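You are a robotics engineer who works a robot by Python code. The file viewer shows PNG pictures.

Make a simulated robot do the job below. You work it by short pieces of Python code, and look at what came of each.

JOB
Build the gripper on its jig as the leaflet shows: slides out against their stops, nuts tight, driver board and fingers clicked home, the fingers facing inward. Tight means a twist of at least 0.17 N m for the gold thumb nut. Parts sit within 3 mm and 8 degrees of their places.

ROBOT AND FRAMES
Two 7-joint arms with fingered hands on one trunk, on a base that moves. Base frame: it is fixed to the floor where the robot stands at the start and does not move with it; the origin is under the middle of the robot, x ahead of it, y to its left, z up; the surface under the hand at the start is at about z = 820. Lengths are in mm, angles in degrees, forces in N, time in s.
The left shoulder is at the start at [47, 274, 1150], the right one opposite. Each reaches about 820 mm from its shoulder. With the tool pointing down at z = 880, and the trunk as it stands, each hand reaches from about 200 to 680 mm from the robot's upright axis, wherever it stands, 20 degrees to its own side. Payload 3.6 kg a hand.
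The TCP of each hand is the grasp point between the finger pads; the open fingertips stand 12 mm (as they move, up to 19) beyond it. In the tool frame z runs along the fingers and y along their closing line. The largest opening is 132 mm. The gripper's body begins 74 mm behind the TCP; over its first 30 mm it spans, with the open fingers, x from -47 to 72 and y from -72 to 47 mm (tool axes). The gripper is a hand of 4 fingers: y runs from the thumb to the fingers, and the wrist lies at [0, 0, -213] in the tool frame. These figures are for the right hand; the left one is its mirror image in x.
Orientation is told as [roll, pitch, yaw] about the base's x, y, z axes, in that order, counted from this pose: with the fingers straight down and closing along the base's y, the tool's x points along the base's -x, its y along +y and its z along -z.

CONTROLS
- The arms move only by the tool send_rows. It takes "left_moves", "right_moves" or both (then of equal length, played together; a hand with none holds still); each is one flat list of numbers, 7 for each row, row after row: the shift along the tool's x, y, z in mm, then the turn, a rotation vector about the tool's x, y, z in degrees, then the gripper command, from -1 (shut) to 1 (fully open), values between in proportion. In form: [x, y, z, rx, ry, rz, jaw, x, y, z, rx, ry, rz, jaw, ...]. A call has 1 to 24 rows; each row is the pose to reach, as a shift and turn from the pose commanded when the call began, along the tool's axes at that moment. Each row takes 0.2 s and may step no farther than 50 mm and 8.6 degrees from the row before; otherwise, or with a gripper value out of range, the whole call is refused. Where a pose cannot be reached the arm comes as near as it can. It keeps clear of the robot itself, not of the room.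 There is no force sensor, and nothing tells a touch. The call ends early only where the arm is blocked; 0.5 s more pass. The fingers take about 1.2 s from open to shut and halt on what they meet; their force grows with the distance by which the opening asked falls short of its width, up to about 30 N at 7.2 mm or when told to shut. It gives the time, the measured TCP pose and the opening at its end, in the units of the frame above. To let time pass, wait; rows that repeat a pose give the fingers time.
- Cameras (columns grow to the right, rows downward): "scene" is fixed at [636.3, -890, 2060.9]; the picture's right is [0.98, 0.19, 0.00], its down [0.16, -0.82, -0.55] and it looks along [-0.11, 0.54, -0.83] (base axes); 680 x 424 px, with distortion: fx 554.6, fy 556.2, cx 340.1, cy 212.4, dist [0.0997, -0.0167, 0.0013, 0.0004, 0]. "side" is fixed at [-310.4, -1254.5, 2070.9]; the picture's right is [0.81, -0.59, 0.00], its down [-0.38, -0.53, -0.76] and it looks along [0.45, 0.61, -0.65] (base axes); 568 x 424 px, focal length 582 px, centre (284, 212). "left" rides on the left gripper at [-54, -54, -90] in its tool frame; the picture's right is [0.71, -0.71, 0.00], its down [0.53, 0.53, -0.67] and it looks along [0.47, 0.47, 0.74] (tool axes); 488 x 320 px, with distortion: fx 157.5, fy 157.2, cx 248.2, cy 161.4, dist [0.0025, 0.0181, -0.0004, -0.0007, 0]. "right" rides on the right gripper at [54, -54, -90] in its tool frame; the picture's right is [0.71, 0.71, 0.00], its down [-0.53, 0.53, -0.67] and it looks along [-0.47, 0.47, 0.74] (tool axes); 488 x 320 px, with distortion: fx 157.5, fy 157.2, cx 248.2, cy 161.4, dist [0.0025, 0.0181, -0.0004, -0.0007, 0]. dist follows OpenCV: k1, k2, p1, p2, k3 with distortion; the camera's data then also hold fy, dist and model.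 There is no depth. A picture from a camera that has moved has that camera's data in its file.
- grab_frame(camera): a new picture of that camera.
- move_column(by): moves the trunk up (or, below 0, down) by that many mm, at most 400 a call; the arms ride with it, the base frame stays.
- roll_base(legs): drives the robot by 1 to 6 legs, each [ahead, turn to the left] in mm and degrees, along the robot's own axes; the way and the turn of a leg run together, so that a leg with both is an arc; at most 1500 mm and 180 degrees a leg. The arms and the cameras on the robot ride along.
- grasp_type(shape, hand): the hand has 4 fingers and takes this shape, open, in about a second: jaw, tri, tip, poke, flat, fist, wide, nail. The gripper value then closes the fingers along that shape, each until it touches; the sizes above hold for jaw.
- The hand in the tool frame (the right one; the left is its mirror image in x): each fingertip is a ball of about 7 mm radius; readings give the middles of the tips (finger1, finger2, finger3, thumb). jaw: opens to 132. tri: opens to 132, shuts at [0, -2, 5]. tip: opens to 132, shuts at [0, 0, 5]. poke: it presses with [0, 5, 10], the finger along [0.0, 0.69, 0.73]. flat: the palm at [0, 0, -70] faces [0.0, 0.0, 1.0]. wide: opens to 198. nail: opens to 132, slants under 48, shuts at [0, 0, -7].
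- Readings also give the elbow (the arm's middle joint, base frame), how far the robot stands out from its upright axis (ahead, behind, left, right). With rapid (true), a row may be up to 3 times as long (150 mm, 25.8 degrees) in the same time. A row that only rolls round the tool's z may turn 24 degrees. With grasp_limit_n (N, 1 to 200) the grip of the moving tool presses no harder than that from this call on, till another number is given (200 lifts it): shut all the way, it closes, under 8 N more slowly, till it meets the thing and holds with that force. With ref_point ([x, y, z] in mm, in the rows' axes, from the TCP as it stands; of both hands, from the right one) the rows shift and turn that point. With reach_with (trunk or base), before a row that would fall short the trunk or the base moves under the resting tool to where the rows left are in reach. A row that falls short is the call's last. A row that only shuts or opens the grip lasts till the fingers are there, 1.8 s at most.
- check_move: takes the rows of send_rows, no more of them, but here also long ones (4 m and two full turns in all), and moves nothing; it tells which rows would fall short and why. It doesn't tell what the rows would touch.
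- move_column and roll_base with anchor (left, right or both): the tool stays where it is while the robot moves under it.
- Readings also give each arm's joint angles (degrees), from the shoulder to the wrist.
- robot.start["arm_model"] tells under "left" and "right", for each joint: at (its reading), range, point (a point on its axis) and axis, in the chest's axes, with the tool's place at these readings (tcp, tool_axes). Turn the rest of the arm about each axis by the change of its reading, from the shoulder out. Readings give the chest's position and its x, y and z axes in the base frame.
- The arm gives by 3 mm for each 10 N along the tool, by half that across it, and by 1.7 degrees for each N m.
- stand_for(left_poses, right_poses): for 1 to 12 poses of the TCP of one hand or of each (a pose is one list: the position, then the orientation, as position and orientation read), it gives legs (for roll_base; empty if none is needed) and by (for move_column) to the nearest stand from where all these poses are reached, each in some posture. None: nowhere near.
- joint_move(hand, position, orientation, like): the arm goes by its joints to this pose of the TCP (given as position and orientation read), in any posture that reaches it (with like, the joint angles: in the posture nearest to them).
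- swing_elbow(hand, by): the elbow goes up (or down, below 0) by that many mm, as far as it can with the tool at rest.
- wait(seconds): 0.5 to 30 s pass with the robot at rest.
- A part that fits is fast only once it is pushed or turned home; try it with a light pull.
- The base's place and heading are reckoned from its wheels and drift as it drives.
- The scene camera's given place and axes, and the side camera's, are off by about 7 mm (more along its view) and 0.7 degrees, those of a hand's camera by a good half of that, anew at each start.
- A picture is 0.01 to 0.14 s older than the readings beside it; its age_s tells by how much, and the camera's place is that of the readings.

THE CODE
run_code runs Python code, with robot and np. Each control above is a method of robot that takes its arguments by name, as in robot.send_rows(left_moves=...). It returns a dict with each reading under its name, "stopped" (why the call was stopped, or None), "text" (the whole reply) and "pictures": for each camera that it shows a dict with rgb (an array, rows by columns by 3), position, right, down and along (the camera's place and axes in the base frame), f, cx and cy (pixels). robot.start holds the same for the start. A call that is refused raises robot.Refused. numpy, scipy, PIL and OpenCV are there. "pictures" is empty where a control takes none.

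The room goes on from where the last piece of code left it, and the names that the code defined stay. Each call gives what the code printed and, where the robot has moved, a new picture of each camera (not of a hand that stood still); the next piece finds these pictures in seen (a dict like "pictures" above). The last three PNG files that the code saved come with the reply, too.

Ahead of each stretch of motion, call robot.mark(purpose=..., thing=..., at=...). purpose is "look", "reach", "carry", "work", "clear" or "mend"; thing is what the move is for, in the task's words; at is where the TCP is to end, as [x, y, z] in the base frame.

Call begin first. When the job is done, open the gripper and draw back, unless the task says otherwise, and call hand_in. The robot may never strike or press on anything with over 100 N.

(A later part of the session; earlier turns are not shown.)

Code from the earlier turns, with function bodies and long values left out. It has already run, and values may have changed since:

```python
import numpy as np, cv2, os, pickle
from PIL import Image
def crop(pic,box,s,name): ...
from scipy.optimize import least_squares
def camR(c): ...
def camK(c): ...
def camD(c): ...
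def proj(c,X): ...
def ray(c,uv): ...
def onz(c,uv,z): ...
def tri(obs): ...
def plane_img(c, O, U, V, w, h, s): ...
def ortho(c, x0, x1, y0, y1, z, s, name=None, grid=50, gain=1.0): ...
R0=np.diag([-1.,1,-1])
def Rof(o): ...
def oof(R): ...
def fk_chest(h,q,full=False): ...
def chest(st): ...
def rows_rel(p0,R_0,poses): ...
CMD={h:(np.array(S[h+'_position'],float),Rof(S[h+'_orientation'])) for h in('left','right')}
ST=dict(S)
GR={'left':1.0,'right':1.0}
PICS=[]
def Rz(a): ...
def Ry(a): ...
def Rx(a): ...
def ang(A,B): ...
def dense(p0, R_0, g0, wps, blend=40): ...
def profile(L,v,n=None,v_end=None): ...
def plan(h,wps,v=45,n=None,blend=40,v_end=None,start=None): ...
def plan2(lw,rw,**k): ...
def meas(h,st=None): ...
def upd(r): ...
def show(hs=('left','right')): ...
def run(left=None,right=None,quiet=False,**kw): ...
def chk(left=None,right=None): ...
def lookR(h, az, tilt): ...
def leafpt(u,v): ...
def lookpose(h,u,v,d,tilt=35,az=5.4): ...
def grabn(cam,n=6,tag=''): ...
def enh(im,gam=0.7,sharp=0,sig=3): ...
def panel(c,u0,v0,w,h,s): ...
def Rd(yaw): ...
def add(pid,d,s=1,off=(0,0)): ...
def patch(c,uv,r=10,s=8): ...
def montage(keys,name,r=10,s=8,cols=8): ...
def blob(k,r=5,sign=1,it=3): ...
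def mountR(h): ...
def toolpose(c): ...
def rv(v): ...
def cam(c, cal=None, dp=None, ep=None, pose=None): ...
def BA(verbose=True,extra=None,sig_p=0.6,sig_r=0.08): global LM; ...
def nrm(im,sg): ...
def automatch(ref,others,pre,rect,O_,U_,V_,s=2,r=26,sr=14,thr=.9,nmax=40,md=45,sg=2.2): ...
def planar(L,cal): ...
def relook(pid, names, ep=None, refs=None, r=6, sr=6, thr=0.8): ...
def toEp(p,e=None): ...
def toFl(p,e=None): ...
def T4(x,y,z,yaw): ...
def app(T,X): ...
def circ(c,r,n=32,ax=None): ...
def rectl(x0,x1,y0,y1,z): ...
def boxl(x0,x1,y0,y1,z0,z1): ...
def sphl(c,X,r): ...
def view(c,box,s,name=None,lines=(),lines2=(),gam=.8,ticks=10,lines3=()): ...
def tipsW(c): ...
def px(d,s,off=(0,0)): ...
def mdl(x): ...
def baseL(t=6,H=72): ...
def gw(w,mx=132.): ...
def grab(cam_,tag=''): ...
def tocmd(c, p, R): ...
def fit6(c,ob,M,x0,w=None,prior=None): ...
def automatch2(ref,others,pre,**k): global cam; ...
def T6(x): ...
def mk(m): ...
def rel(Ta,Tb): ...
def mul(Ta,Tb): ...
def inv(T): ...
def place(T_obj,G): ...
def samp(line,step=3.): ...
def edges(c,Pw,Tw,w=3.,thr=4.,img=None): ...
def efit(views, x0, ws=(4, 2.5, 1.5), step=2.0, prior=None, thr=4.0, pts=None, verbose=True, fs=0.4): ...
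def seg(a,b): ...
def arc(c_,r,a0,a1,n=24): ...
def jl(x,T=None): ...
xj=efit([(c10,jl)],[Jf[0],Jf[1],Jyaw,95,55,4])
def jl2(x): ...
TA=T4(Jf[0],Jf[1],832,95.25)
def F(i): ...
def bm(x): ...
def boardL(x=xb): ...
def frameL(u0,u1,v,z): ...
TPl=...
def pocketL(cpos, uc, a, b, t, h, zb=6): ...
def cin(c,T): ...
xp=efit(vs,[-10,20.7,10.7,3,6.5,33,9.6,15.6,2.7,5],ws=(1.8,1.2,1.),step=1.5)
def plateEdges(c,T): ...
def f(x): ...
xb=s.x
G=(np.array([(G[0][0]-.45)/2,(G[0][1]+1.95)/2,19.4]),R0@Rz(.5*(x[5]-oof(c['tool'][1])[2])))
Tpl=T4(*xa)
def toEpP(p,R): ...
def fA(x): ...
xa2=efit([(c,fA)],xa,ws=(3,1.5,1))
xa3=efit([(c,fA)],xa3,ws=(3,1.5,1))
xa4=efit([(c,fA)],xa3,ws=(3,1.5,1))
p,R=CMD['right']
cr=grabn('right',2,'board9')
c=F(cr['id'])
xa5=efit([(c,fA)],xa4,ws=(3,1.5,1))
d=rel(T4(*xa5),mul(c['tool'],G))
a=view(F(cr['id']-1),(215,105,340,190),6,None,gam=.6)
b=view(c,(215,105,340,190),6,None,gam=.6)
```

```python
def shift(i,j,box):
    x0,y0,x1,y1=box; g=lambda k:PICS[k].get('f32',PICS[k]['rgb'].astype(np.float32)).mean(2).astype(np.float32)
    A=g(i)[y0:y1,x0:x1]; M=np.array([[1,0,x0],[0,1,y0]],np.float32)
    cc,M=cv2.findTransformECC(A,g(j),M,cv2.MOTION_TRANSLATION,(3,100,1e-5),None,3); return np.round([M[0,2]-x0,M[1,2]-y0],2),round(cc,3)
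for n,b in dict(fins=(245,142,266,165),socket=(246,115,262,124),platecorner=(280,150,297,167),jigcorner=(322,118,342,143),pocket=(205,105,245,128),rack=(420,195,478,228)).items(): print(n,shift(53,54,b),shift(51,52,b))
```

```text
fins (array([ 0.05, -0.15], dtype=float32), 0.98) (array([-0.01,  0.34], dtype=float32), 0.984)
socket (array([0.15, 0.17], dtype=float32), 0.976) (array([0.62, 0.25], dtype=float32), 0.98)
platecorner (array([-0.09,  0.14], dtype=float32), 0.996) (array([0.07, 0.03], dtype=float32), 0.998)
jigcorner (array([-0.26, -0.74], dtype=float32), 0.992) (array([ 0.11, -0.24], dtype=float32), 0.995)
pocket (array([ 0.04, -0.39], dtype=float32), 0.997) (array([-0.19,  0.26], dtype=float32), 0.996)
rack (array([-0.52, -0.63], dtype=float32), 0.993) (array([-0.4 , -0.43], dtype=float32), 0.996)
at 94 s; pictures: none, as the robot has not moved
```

```python
cs=grabn('scene',4); cd=grabn('side',4)
ortho(cam(cs['id']),380,480,-350,-250,860,8,'b.png',grid=10)
Image.fromarray(np.hstack([view(cam(cs['id']),(295,255,330,295),14,None),view(cam(cd['id']),(288,238,323,278),14,None)])).save('c.png')
p,R=CMD['right']; p=p+[0,0,-3]
robot.mark(purpose='clear',thing='driver board',at=[367,6,935])
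run(right=[(p,R,-1),(p,R,gw(46))])
```

```text
right t 95.4 pos [366.5   3.8 858.9] ori [0.0, 0.0, 5.3] w 46.4 | meas-cmd [-1.1 -1.5  0.1] [0.  0.  0.1] q [75.1, 33.2, -73.8, 115.2, 77.9, -89.8, 11.4]
at 95 s; pictures: scene, right, side, b.png, c.png
```

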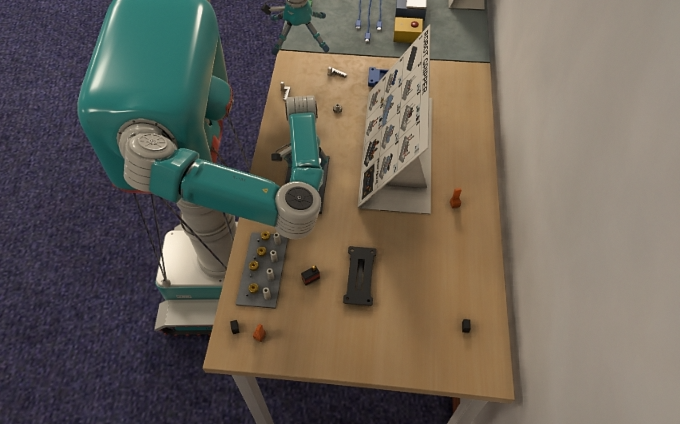

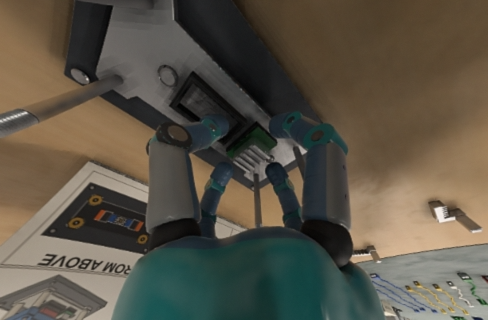

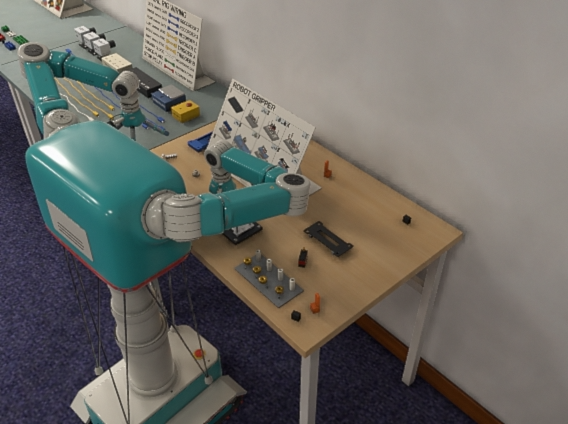

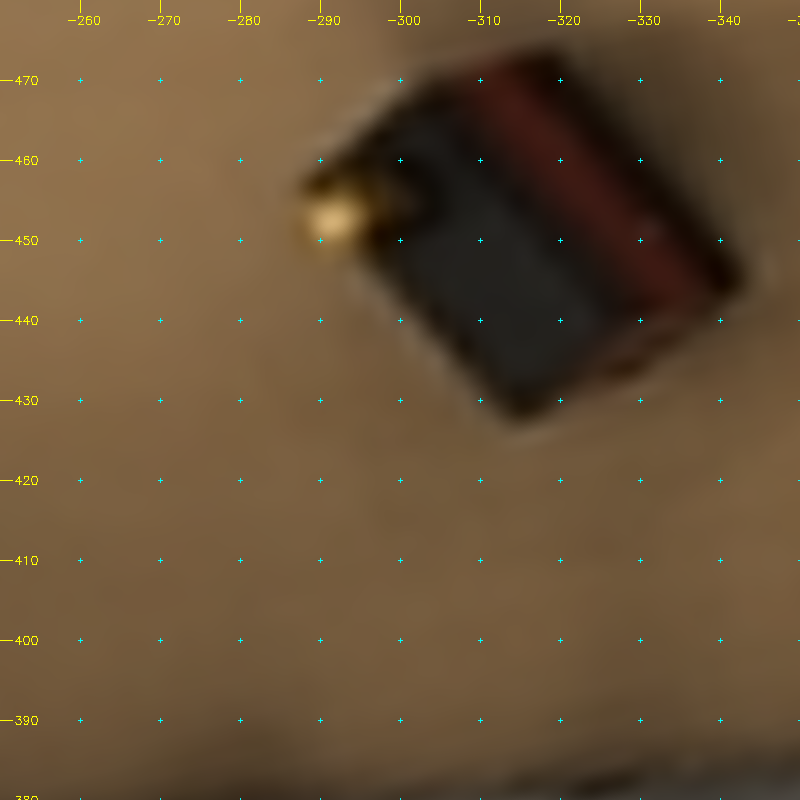

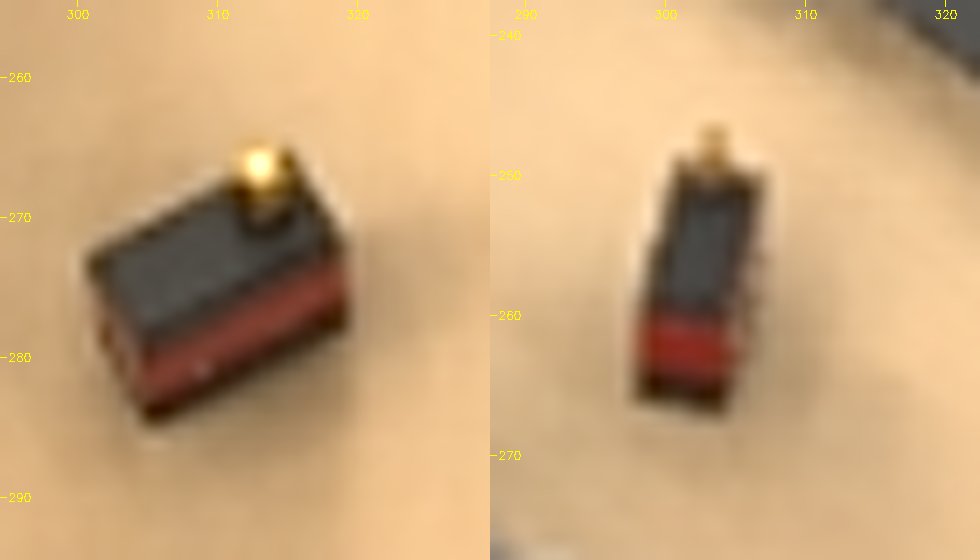

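```python
p,R=CMD['right']; ps=toEp([448.5,-310,0])
r=plan('right',[(p+[0,0,75],R,gw(46)),([410,-170,936],Rd(30),gw(60)),(ps+[0,0,925],Rd(47),gw(66)),(ps+[0,0,905],Rd(47),gw(66))],v=40,blend=25,v_end=5)
print(len(r)); t=chk(right=r)
if 'every row' in t:
    robot.mark(purpose='reach',thing='servo',at=[448,-310,855])
    run(right=r)
    cr=grabn('right',4,'servo1'); c=F(cr['id']); print(c['id'],c['tool'][0],oof(c['tool'][1]))
    view(c,(200,70,300,170),12,'a.png',gam=.6);
    view(F(10),(45,140,110,200),16,'b.png',gam=.6);
```

```text
13
every row is in reach
right t 98.4 pos [ 445.8 -311.4  903.9] ori [0.1, 0.1, 47.0] w 65.3 | meas-cmd [-2.9 -1.3 -1.1] [-0.   0.1 -0. ] q [55.4, 90.9, -58.9, 122.9, 91.5, -79.1, -80.0]
57 [ 445.91053811 -311.08378831  903.38398217] [2.50087773e-02 5.90594850e-02 4.69019265e+01]
at 98 s; pictures: scene, right, side, a.png, b.png
```

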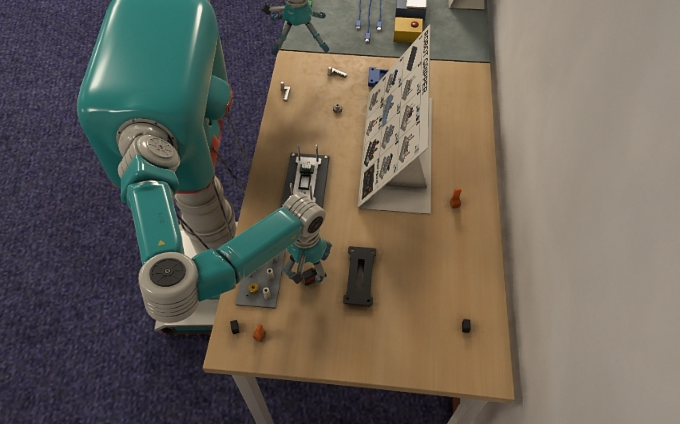

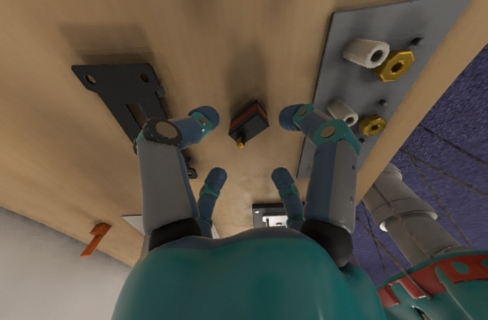

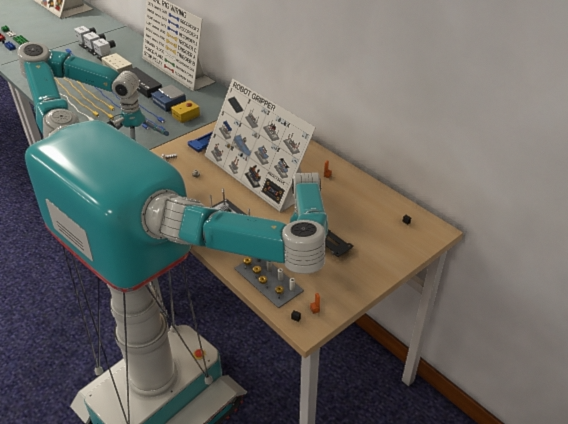

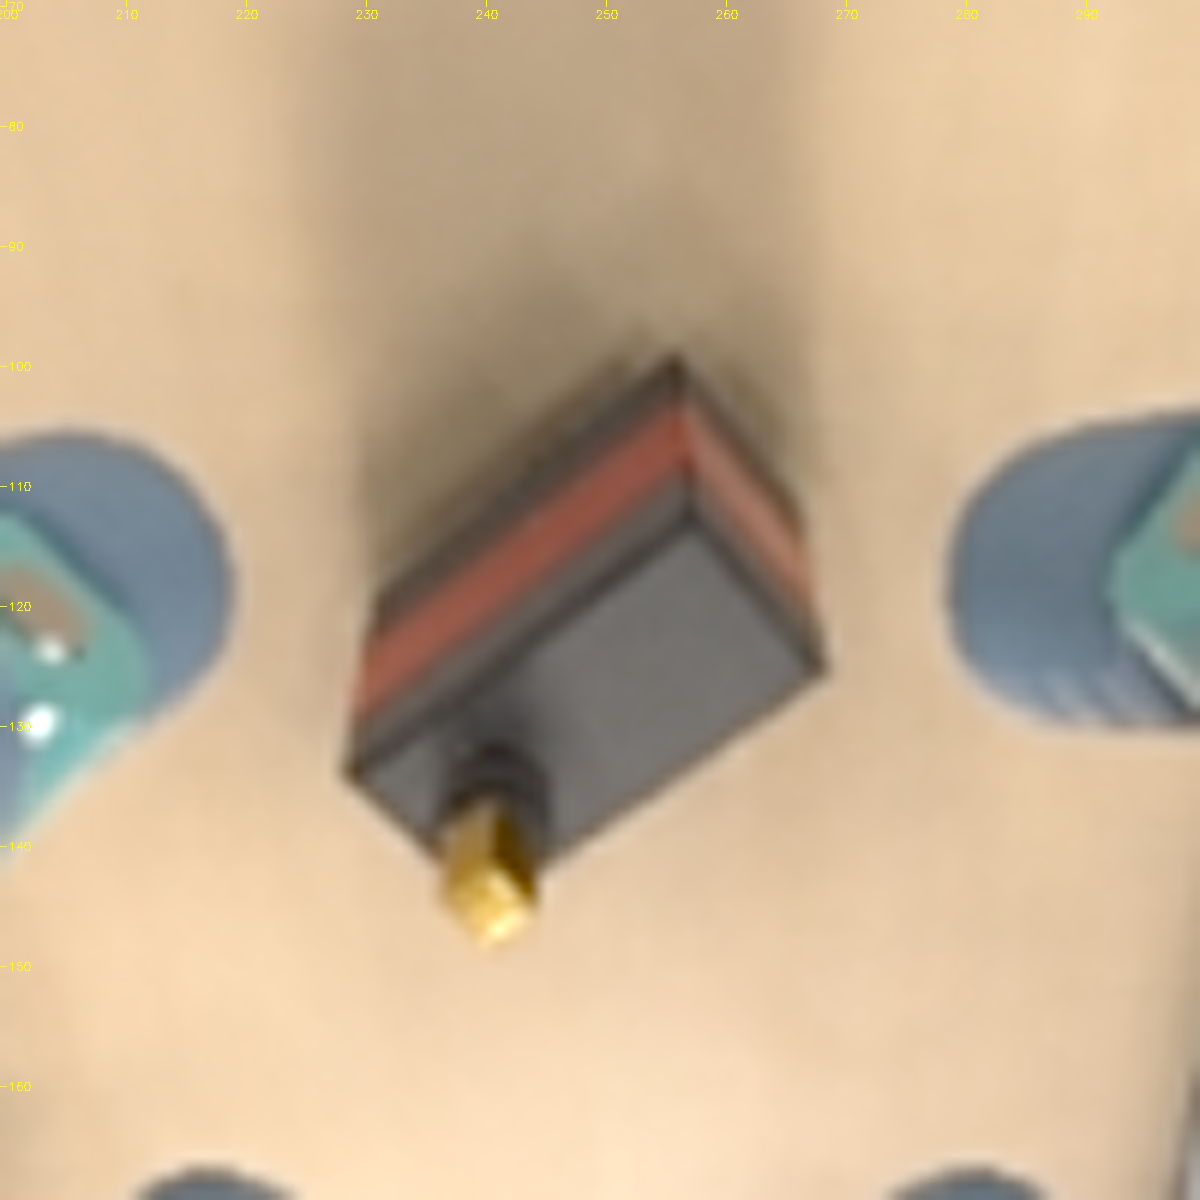

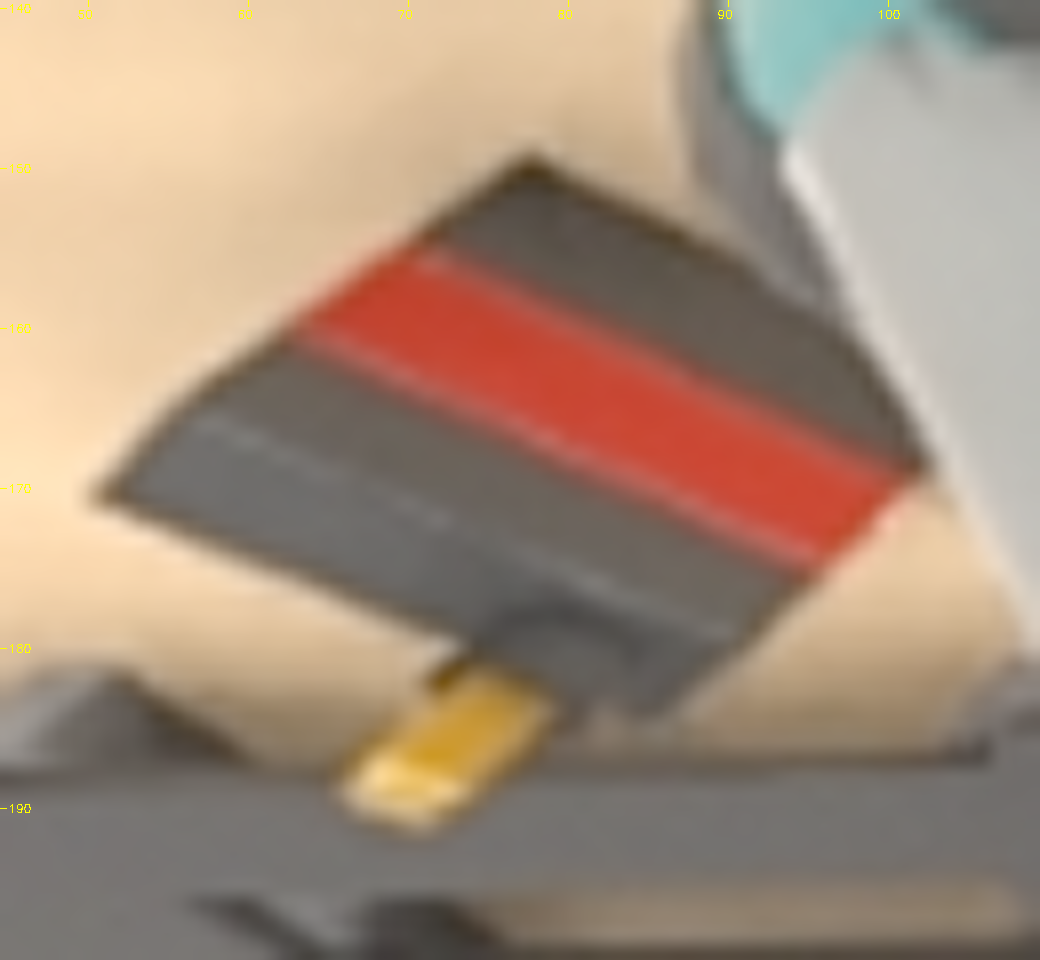

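```python
osv=px(dict(t1=(693,517),t2=(828,675),t3=(340,773),b1=(677,350),b2=(798,503),b3=(377,600),sh=(492,905)),12,(200,70))
def sm(x):
    T=T4(x[0],x[1],820,x[2]); a,b,h,H=x[3:7]
    return {k:app(T,v) for k,v in dict(t1=[-a,-b,h],t2=[-a,b,h],t3=[a,-b,h],b1=[-a,-b,0],b2=[-a,b,0],b3=[a,-b,0],sh=[10,0,H]).items()}
s=least_squares(lambda x:np.ravel([proj(c,sm(x)[k])-v for k,v in osv.items()]),[448,-310,47,20,10,36,52]); xs=s.x; print(np.round(xs,2),np.round(s.fun,1))
p=toEp([xs[0],xs[1],820+xs[5]-3]); R=Rd(xs[2]+.1); p=p+[1.2,.6,0.3]
run(right=plan('right',[(p+[0,0,22],R,gw(62)),(p,R,gw(58))],v=14,v_end=2)); print(ST['right_fingertips'])
cr=grabn('right',3,'servo2'); c=F(cr['id']); print(c['id'],c['tool'][0],oof(c['tool'][1]))
def servoL(): return boxl(-xs[3],xs[3],-xs[4],xs[4],0,xs[5])+[rectl(7,13,-3,3,xs[6])]
view(c,(195,95,305,195),12,'a.png',[app(T4(xs[0],xs[1],820,xs[2]),l) for l in servoL()],[sphl(c,X,7) for X in tipsW(c)],gam=.6);
```

```text
[ 446.22 -304.27   41.33   19.69    9.67   34.19   51.82] [ 0.  -0.4  0.1  0.1  0.4  0.3  0.   0.2 -0.2  0.1 -0.2 -0.2 -0.2 -0. ]
right t 100.1 pos [ 446.2 -302.8  853.5] ori [0.0, -0.2, 41.4] w 57.1 | meas-cmd [-1.4  0.9  2. ] [ 0.1 -0.1 -0. ] q [51.0, 86.1, -61.9, 121.9, 83.8, -74.9, -71.7]
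[[35.8, 0.3, 6.4], [0.3, 36.1, 6.5], [-36.3, -0.5, 5.7], [-0.4, -36.1, 5.6]]
58 [ 445.92892501 -302.2731317   852.73582747] [-3.59783029e-02 -2.17403852e-01  4.13291876e+01]
at 100 s; pictures: scene, right, side, a.png
```

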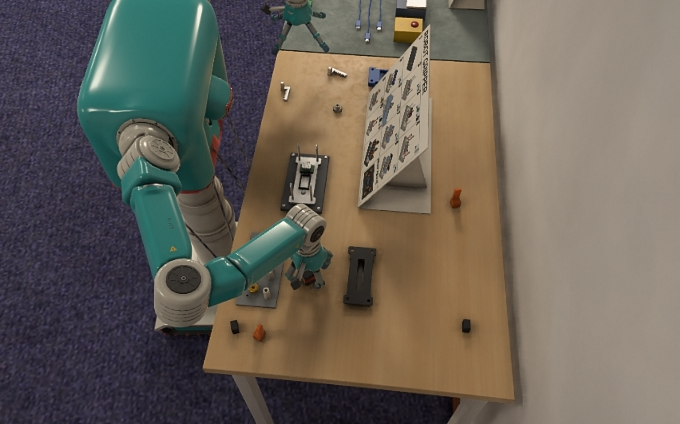

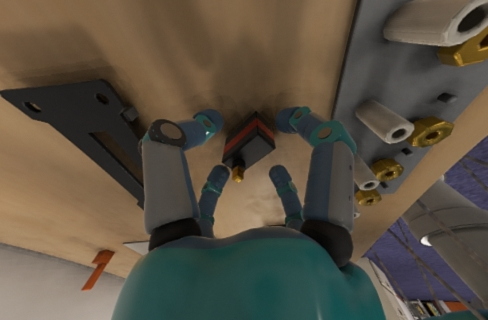

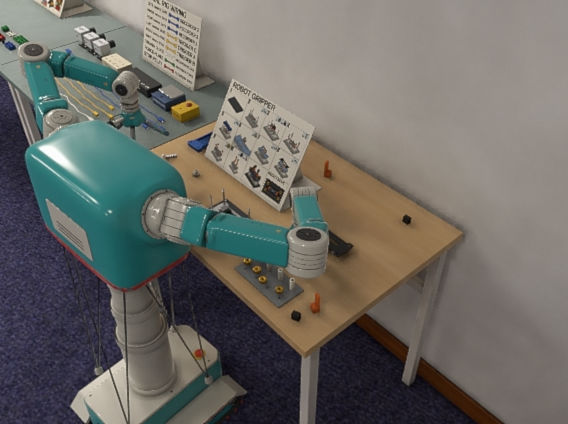

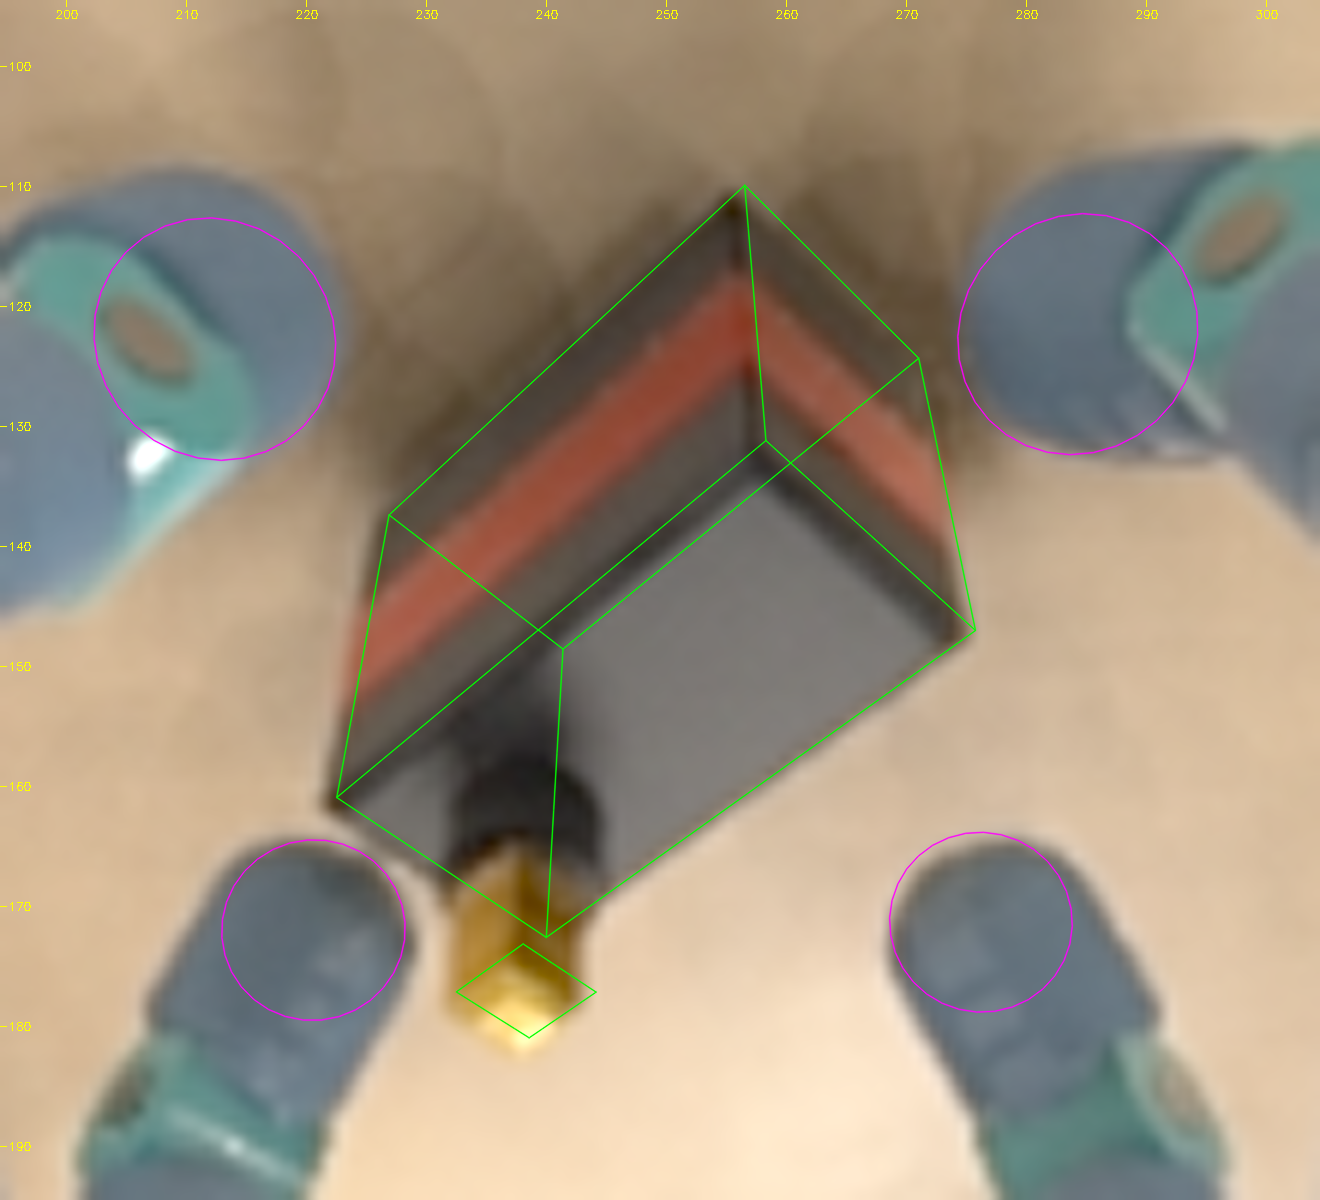

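```python
p,R=CMD['right']; p=p+[-.3,.2,1.3]
run(right=[(p,R,GR['right']),(p,R,-1),(p,R,-1)],grasp_limit_n=15); print(ST['right_fingertips'])
cr=grabn('right',2,'servo3')
robot.mark(purpose='carry',thing='servo',at=[371,-36,875])
pk=toEp(app(TA,[-9.8,0,0]))*[1,1,0]; Rb=Rd(95.4)
r=plan('right',[(p+[0,0,60],R,-1),([400,-170,952],Rd(80),-1),(pk+[0,-20,952],Rb,-1),(pk+[1,0,935],Rb,-1),(pk+[1,0,900],Rb,-1)],v=35,blend=30,v_end=3)
print(len(r)); t=chk(right=r)
if 'every row' in t:
    run(right=r); print(ST['right_fingertips'])
    cr=grabn('right',4,'servo4'); c=F(cr['id']); print(c['id'],c['tool'][0],oof(c['tool'][1]))
    view(c,(150,0,400,220),6,'a.png',[app(TPl,l) for l in baseL(6,72.6)],jl(xj),gam=.6);
    Image.fromarray(np.hstack([view(F(cr['id']-1),(210,100,290,195),9,None,gam=.6),view(c,(210,100,290,195),9,None,gam=.6)])).save('b.png')
```

```text
right t 102.4 pos [ 445.3 -302.9  852.6] ori [0.0, -0.2, 41.4] w 22.7 | meas-cmd [-2.   0.6 -0.2] [ 0.1 -0.1 -0. ] q [51.1, 86.2, -61.8, 122.1, 83.9, -75.0, -71.6]
[[24.2, 0.2, 4.7], [-0.3, 12.3, 5.1], [-23.4, -0.1, 4.3], [0.0, -15.9, 5.9]]
16
every row is in reach
right t 106.1 pos [371.9 -37.  899.3] ori [0.1, 0.0, 95.2] w 22.8 | meas-cmd [ 0.2 -1.4 -0.7] [-0.   0.1 -0.2] q [76.6, 41.9, -68.5, 122.4, 84.2, -92.8, -79.7]
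[[24.2, 0.2, 4.7], [-0.3, 12.3, 5.1], [-23.4, -0.1, 4.3], [0.0, -15.9, 5.9]]
60 [371.40570105 -36.23621225 899.51680947] [ 9.05198192e-02 -5.10972106e-02  9.52155154e+01]
at 106 s; pictures: scene, right, side, a.png, b.png
```

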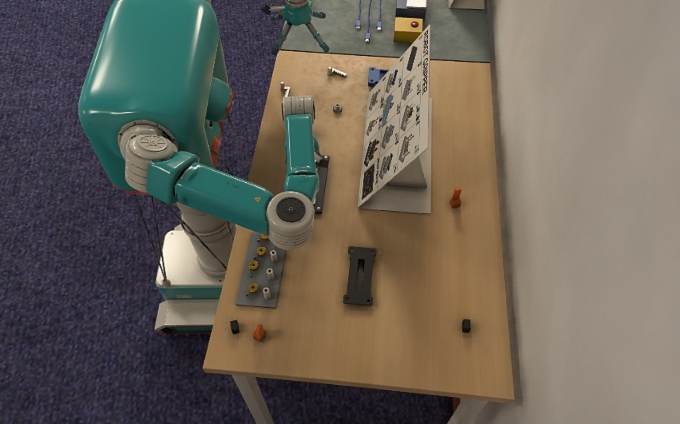

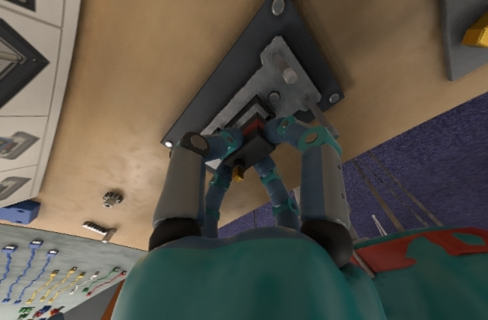

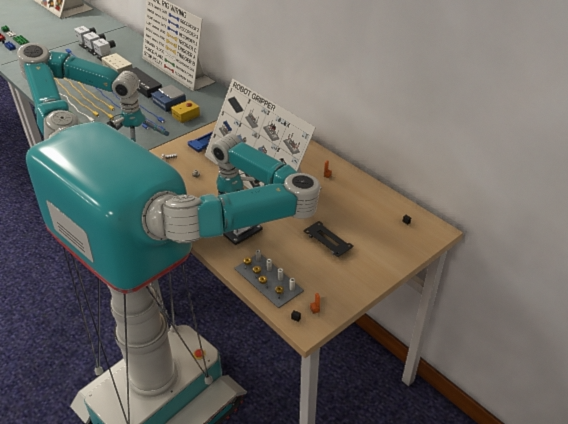

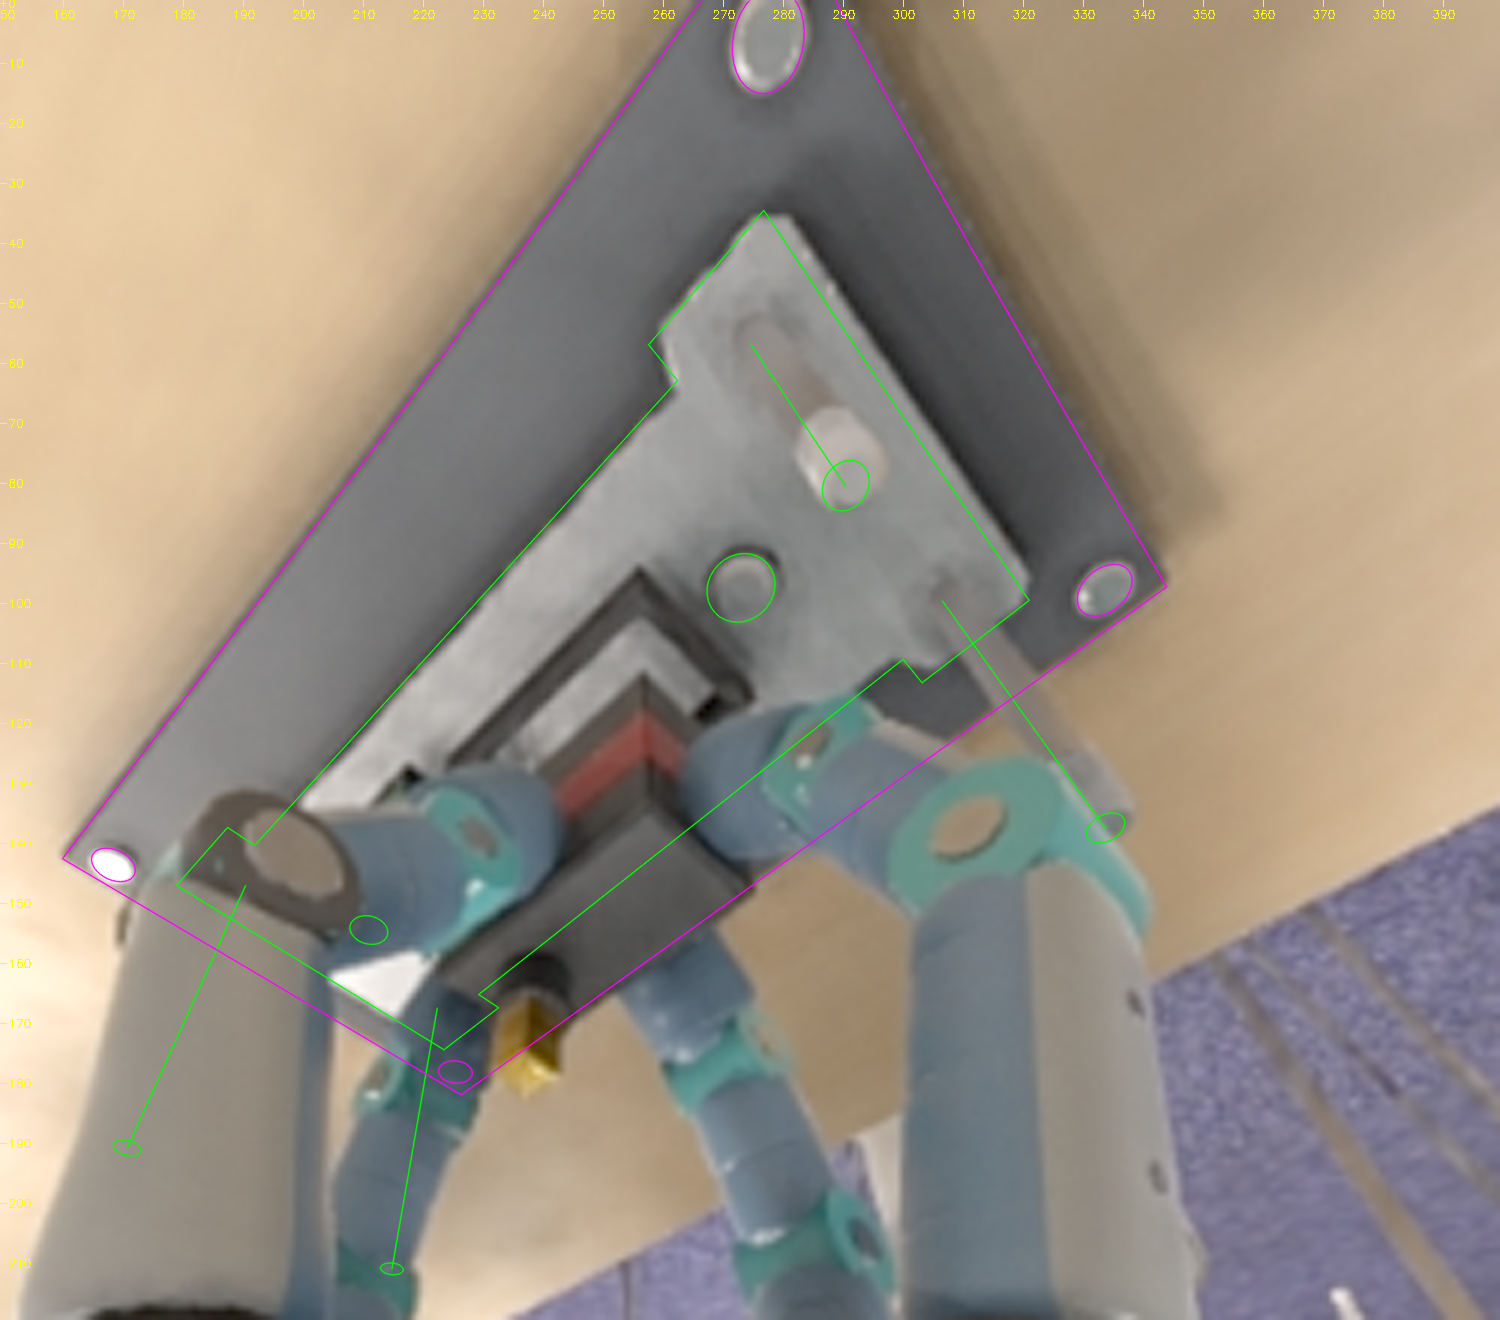

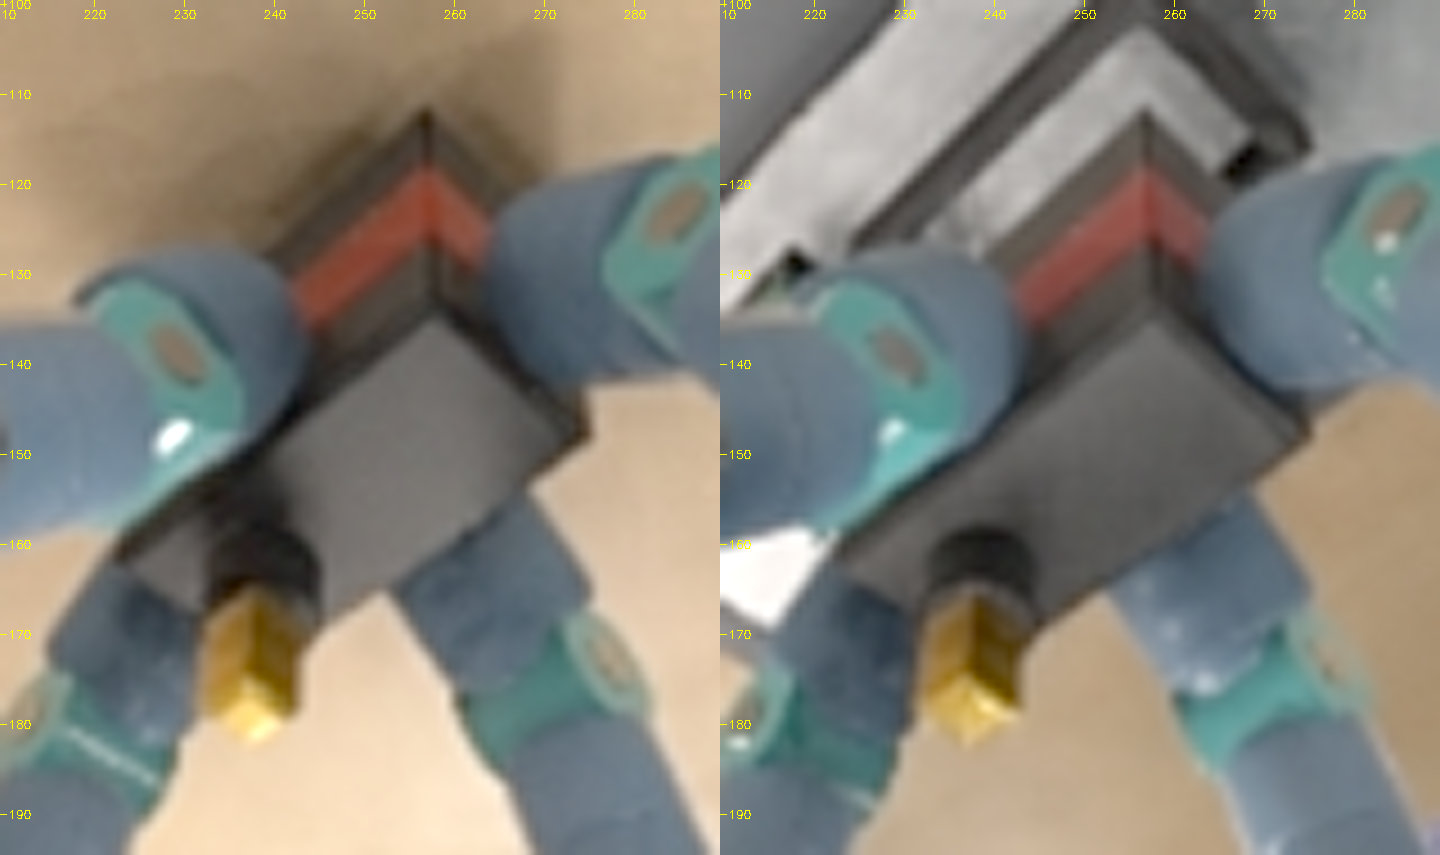

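```python
o58=px(dict(t1=(757,462),t2=(972,640),t3=(322,803),b1=(738,188),b3=(378,520),sh=(518,1008)),12,(195,95))
o59=px(dict(t1=(436,300),t2=(595,433),t3=(112,553),b1=(427,105),sh=(251,710)),9,(210,100))
def f(x):
    r=[]
    for j,(i,o) in enumerate(((57,osv),(58,o58),(59,o59))):
        M=sm(np.r_[x[4+3*j:7+3*j],x[:4]]); r+=[proj(F(i),M[k]+[0,0,x[13+j]])-v for k,v in o.items()]
    return np.r_[np.ravel(r),x[13:16]/.6*.3]
s=least_squares(f,np.r_[xs[3:7],np.tile(xs[:3],3),0,0,0]); print(np.round(s.x,2).tolist(),np.round(np.abs(s.fun).max(),2)); xs[3:7]=s.x[:4]
G=rel(F(59)['tool'],T4(s.x[10],s.x[11],820+s.x[15],s.x[12])); print(G[0],oof(G[1]))
def fA(x):
    T=T4(*x); return [app(T,l) for l in [l for j,l in enumerate(pocketL(cin(c,T),*xp[:5])) if j in(0,2)]+[seg([-30.35,-7,12.4],[-30.35,2,12.4]),seg([-25,-10.6,12.4],[0,-10.6,12.4]),seg([-50,-28,6],[30,-28,6]),seg([-77,-28,6],[-77,28,6]),circ([-44,0,6],6)]]
def fJ(x):
    T=T4(*x); return [app(T,l) for l in [circ([-86,-46,0],4.3),circ([-86,46,0],4.3),circ([86,-46,0],4.3),seg([-70,-54.15,-2],[90,-54.15,-2]),seg([-93.9,-40,-2],[-93.9,50,-2])]]
xJ=efit([(c,fJ)],[TA[0][0],TA[0][1],834,95.25],ws=(2.5,1.5,1))
xa=efit([(c,fA)],xJ,ws=(2.5,1.5,1),prior=np.array([0,0,30,0]))
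d=rel(T4(*xa),mul(c['tool'],G)); print('servo in plate',d[0],oof(d[1]@R0))
view(c,(150,0,400,220),6,'a.png',fA(xa),fJ(xJ),gam=.6,lines3=[app(mul(c['tool'],G),l) for l in servoL()]);
Tpl=T4(*xa)
tp,tR=place(mul(Tpl,T4(-9.7,0,12.4+3,0)),G); p,R=tocmd(c,tp,tR); print(p,oof(R))
run(right=plan('right',[(p+[0,0,5],R,-1),(p,R,-1)],v=7,v_end=1.5))
cr=grabn('right',4,'servo5'); c=F(cr['id']); print(c['id'],c['tool'][0],oof(c['tool'][1]))
def fA2(x):
    T=T4(*x); return [app(T,l) for l in [seg([-34.2,-11,6],[-34.2,2,6]),seg([-30,-14.45,6],[-10,-14.45,6]),seg([-50,-28,6],[15,-28,6]),seg([-77,-28,6],[-77,28,6]),circ([-44,0,6],6)]]
xJ=efit([(c,fJ)],xJ,ws=(2.5,1.5,1)); xa=efit([(c,fA2)],np.r_[xa[:2],xJ[2],xa[3]],ws=(2.5,1.5,1),prior=np.array([0,0,30,0]))
d=rel(T4(*xa),mul(c['tool'],G)); print('servo in plate',d[0],oof(d[1]@R0))
view(c,(200,70,320,190),10,'b.png',fA2(xa),[app(T4(*xa),l) for l in frameL(-30.35,11.2,10.6,12.4)],gam=.6,lines3=[app(mul(c['tool'],G),l) for l in servoL()]);
```

```text
[19.75, 9.67, 34.41, 52.56, 446.23, -304.2, 41.25, 446.83, -303.89, 40.83, 445.87, -304.04, 40.21, -0.35, 0.35, 0.07] 0.83
[ 0.19880635 -1.14156145 33.27448606] [-0.08686926  0.17503091  1.15557487]
efit [371.0, -26.3, 835.5, 95.12] n 130 / 164 med 0.1 rms 0.28 sd [0.04, 0.07, 0.26, 0.04]
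efit [370.4, -26.45, 835.5, 95.54] n 131 / 137 med 0.15 rms 0.27 sd [0.06, 0.05, 0.01, 0.12]
servo in plate [-10.01024343  -1.14815047  30.7416472 ] [ 0.17840134  0.1257694  -1.47506249]
[370.38148758 -35.47173518 884.6550336 ] [-0.17955605 -0.11983176 96.87580016]
right t 107.6 pos [368.8 -35.1 884.2] ori [-0.1, 0.0, 97.0] w 22.8 | meas-cmd [-1.6  0.4 -0.5] [-0.1  0.1  0.1] q [75.1, 41.2, -70.1, 122.5, 81.6, -91.8, -81.0]
61 [368.50458151 -35.25711622 883.20596136] [-1.69980015e-01  3.00097866e-02  9.69204662e+01]
efit [370.66, -25.87, 835.14, 95.11] n 138 / 164 med 0.14 rms 0.27 sd [0.03, 0.06, 0.22, 0.04]
efit [370.15, -26.0, 835.14, 95.68] n 92 / 95 med 0.17 rms 0.28 sd [0.08, 0.05, 0.01, 0.14]
servo in plate [-9.23413871  1.30779613 14.79541593] [-0.08368244  0.2016058   0.08115969]
at 108 s; pictures: scene, right, side, a.png, b.png
```

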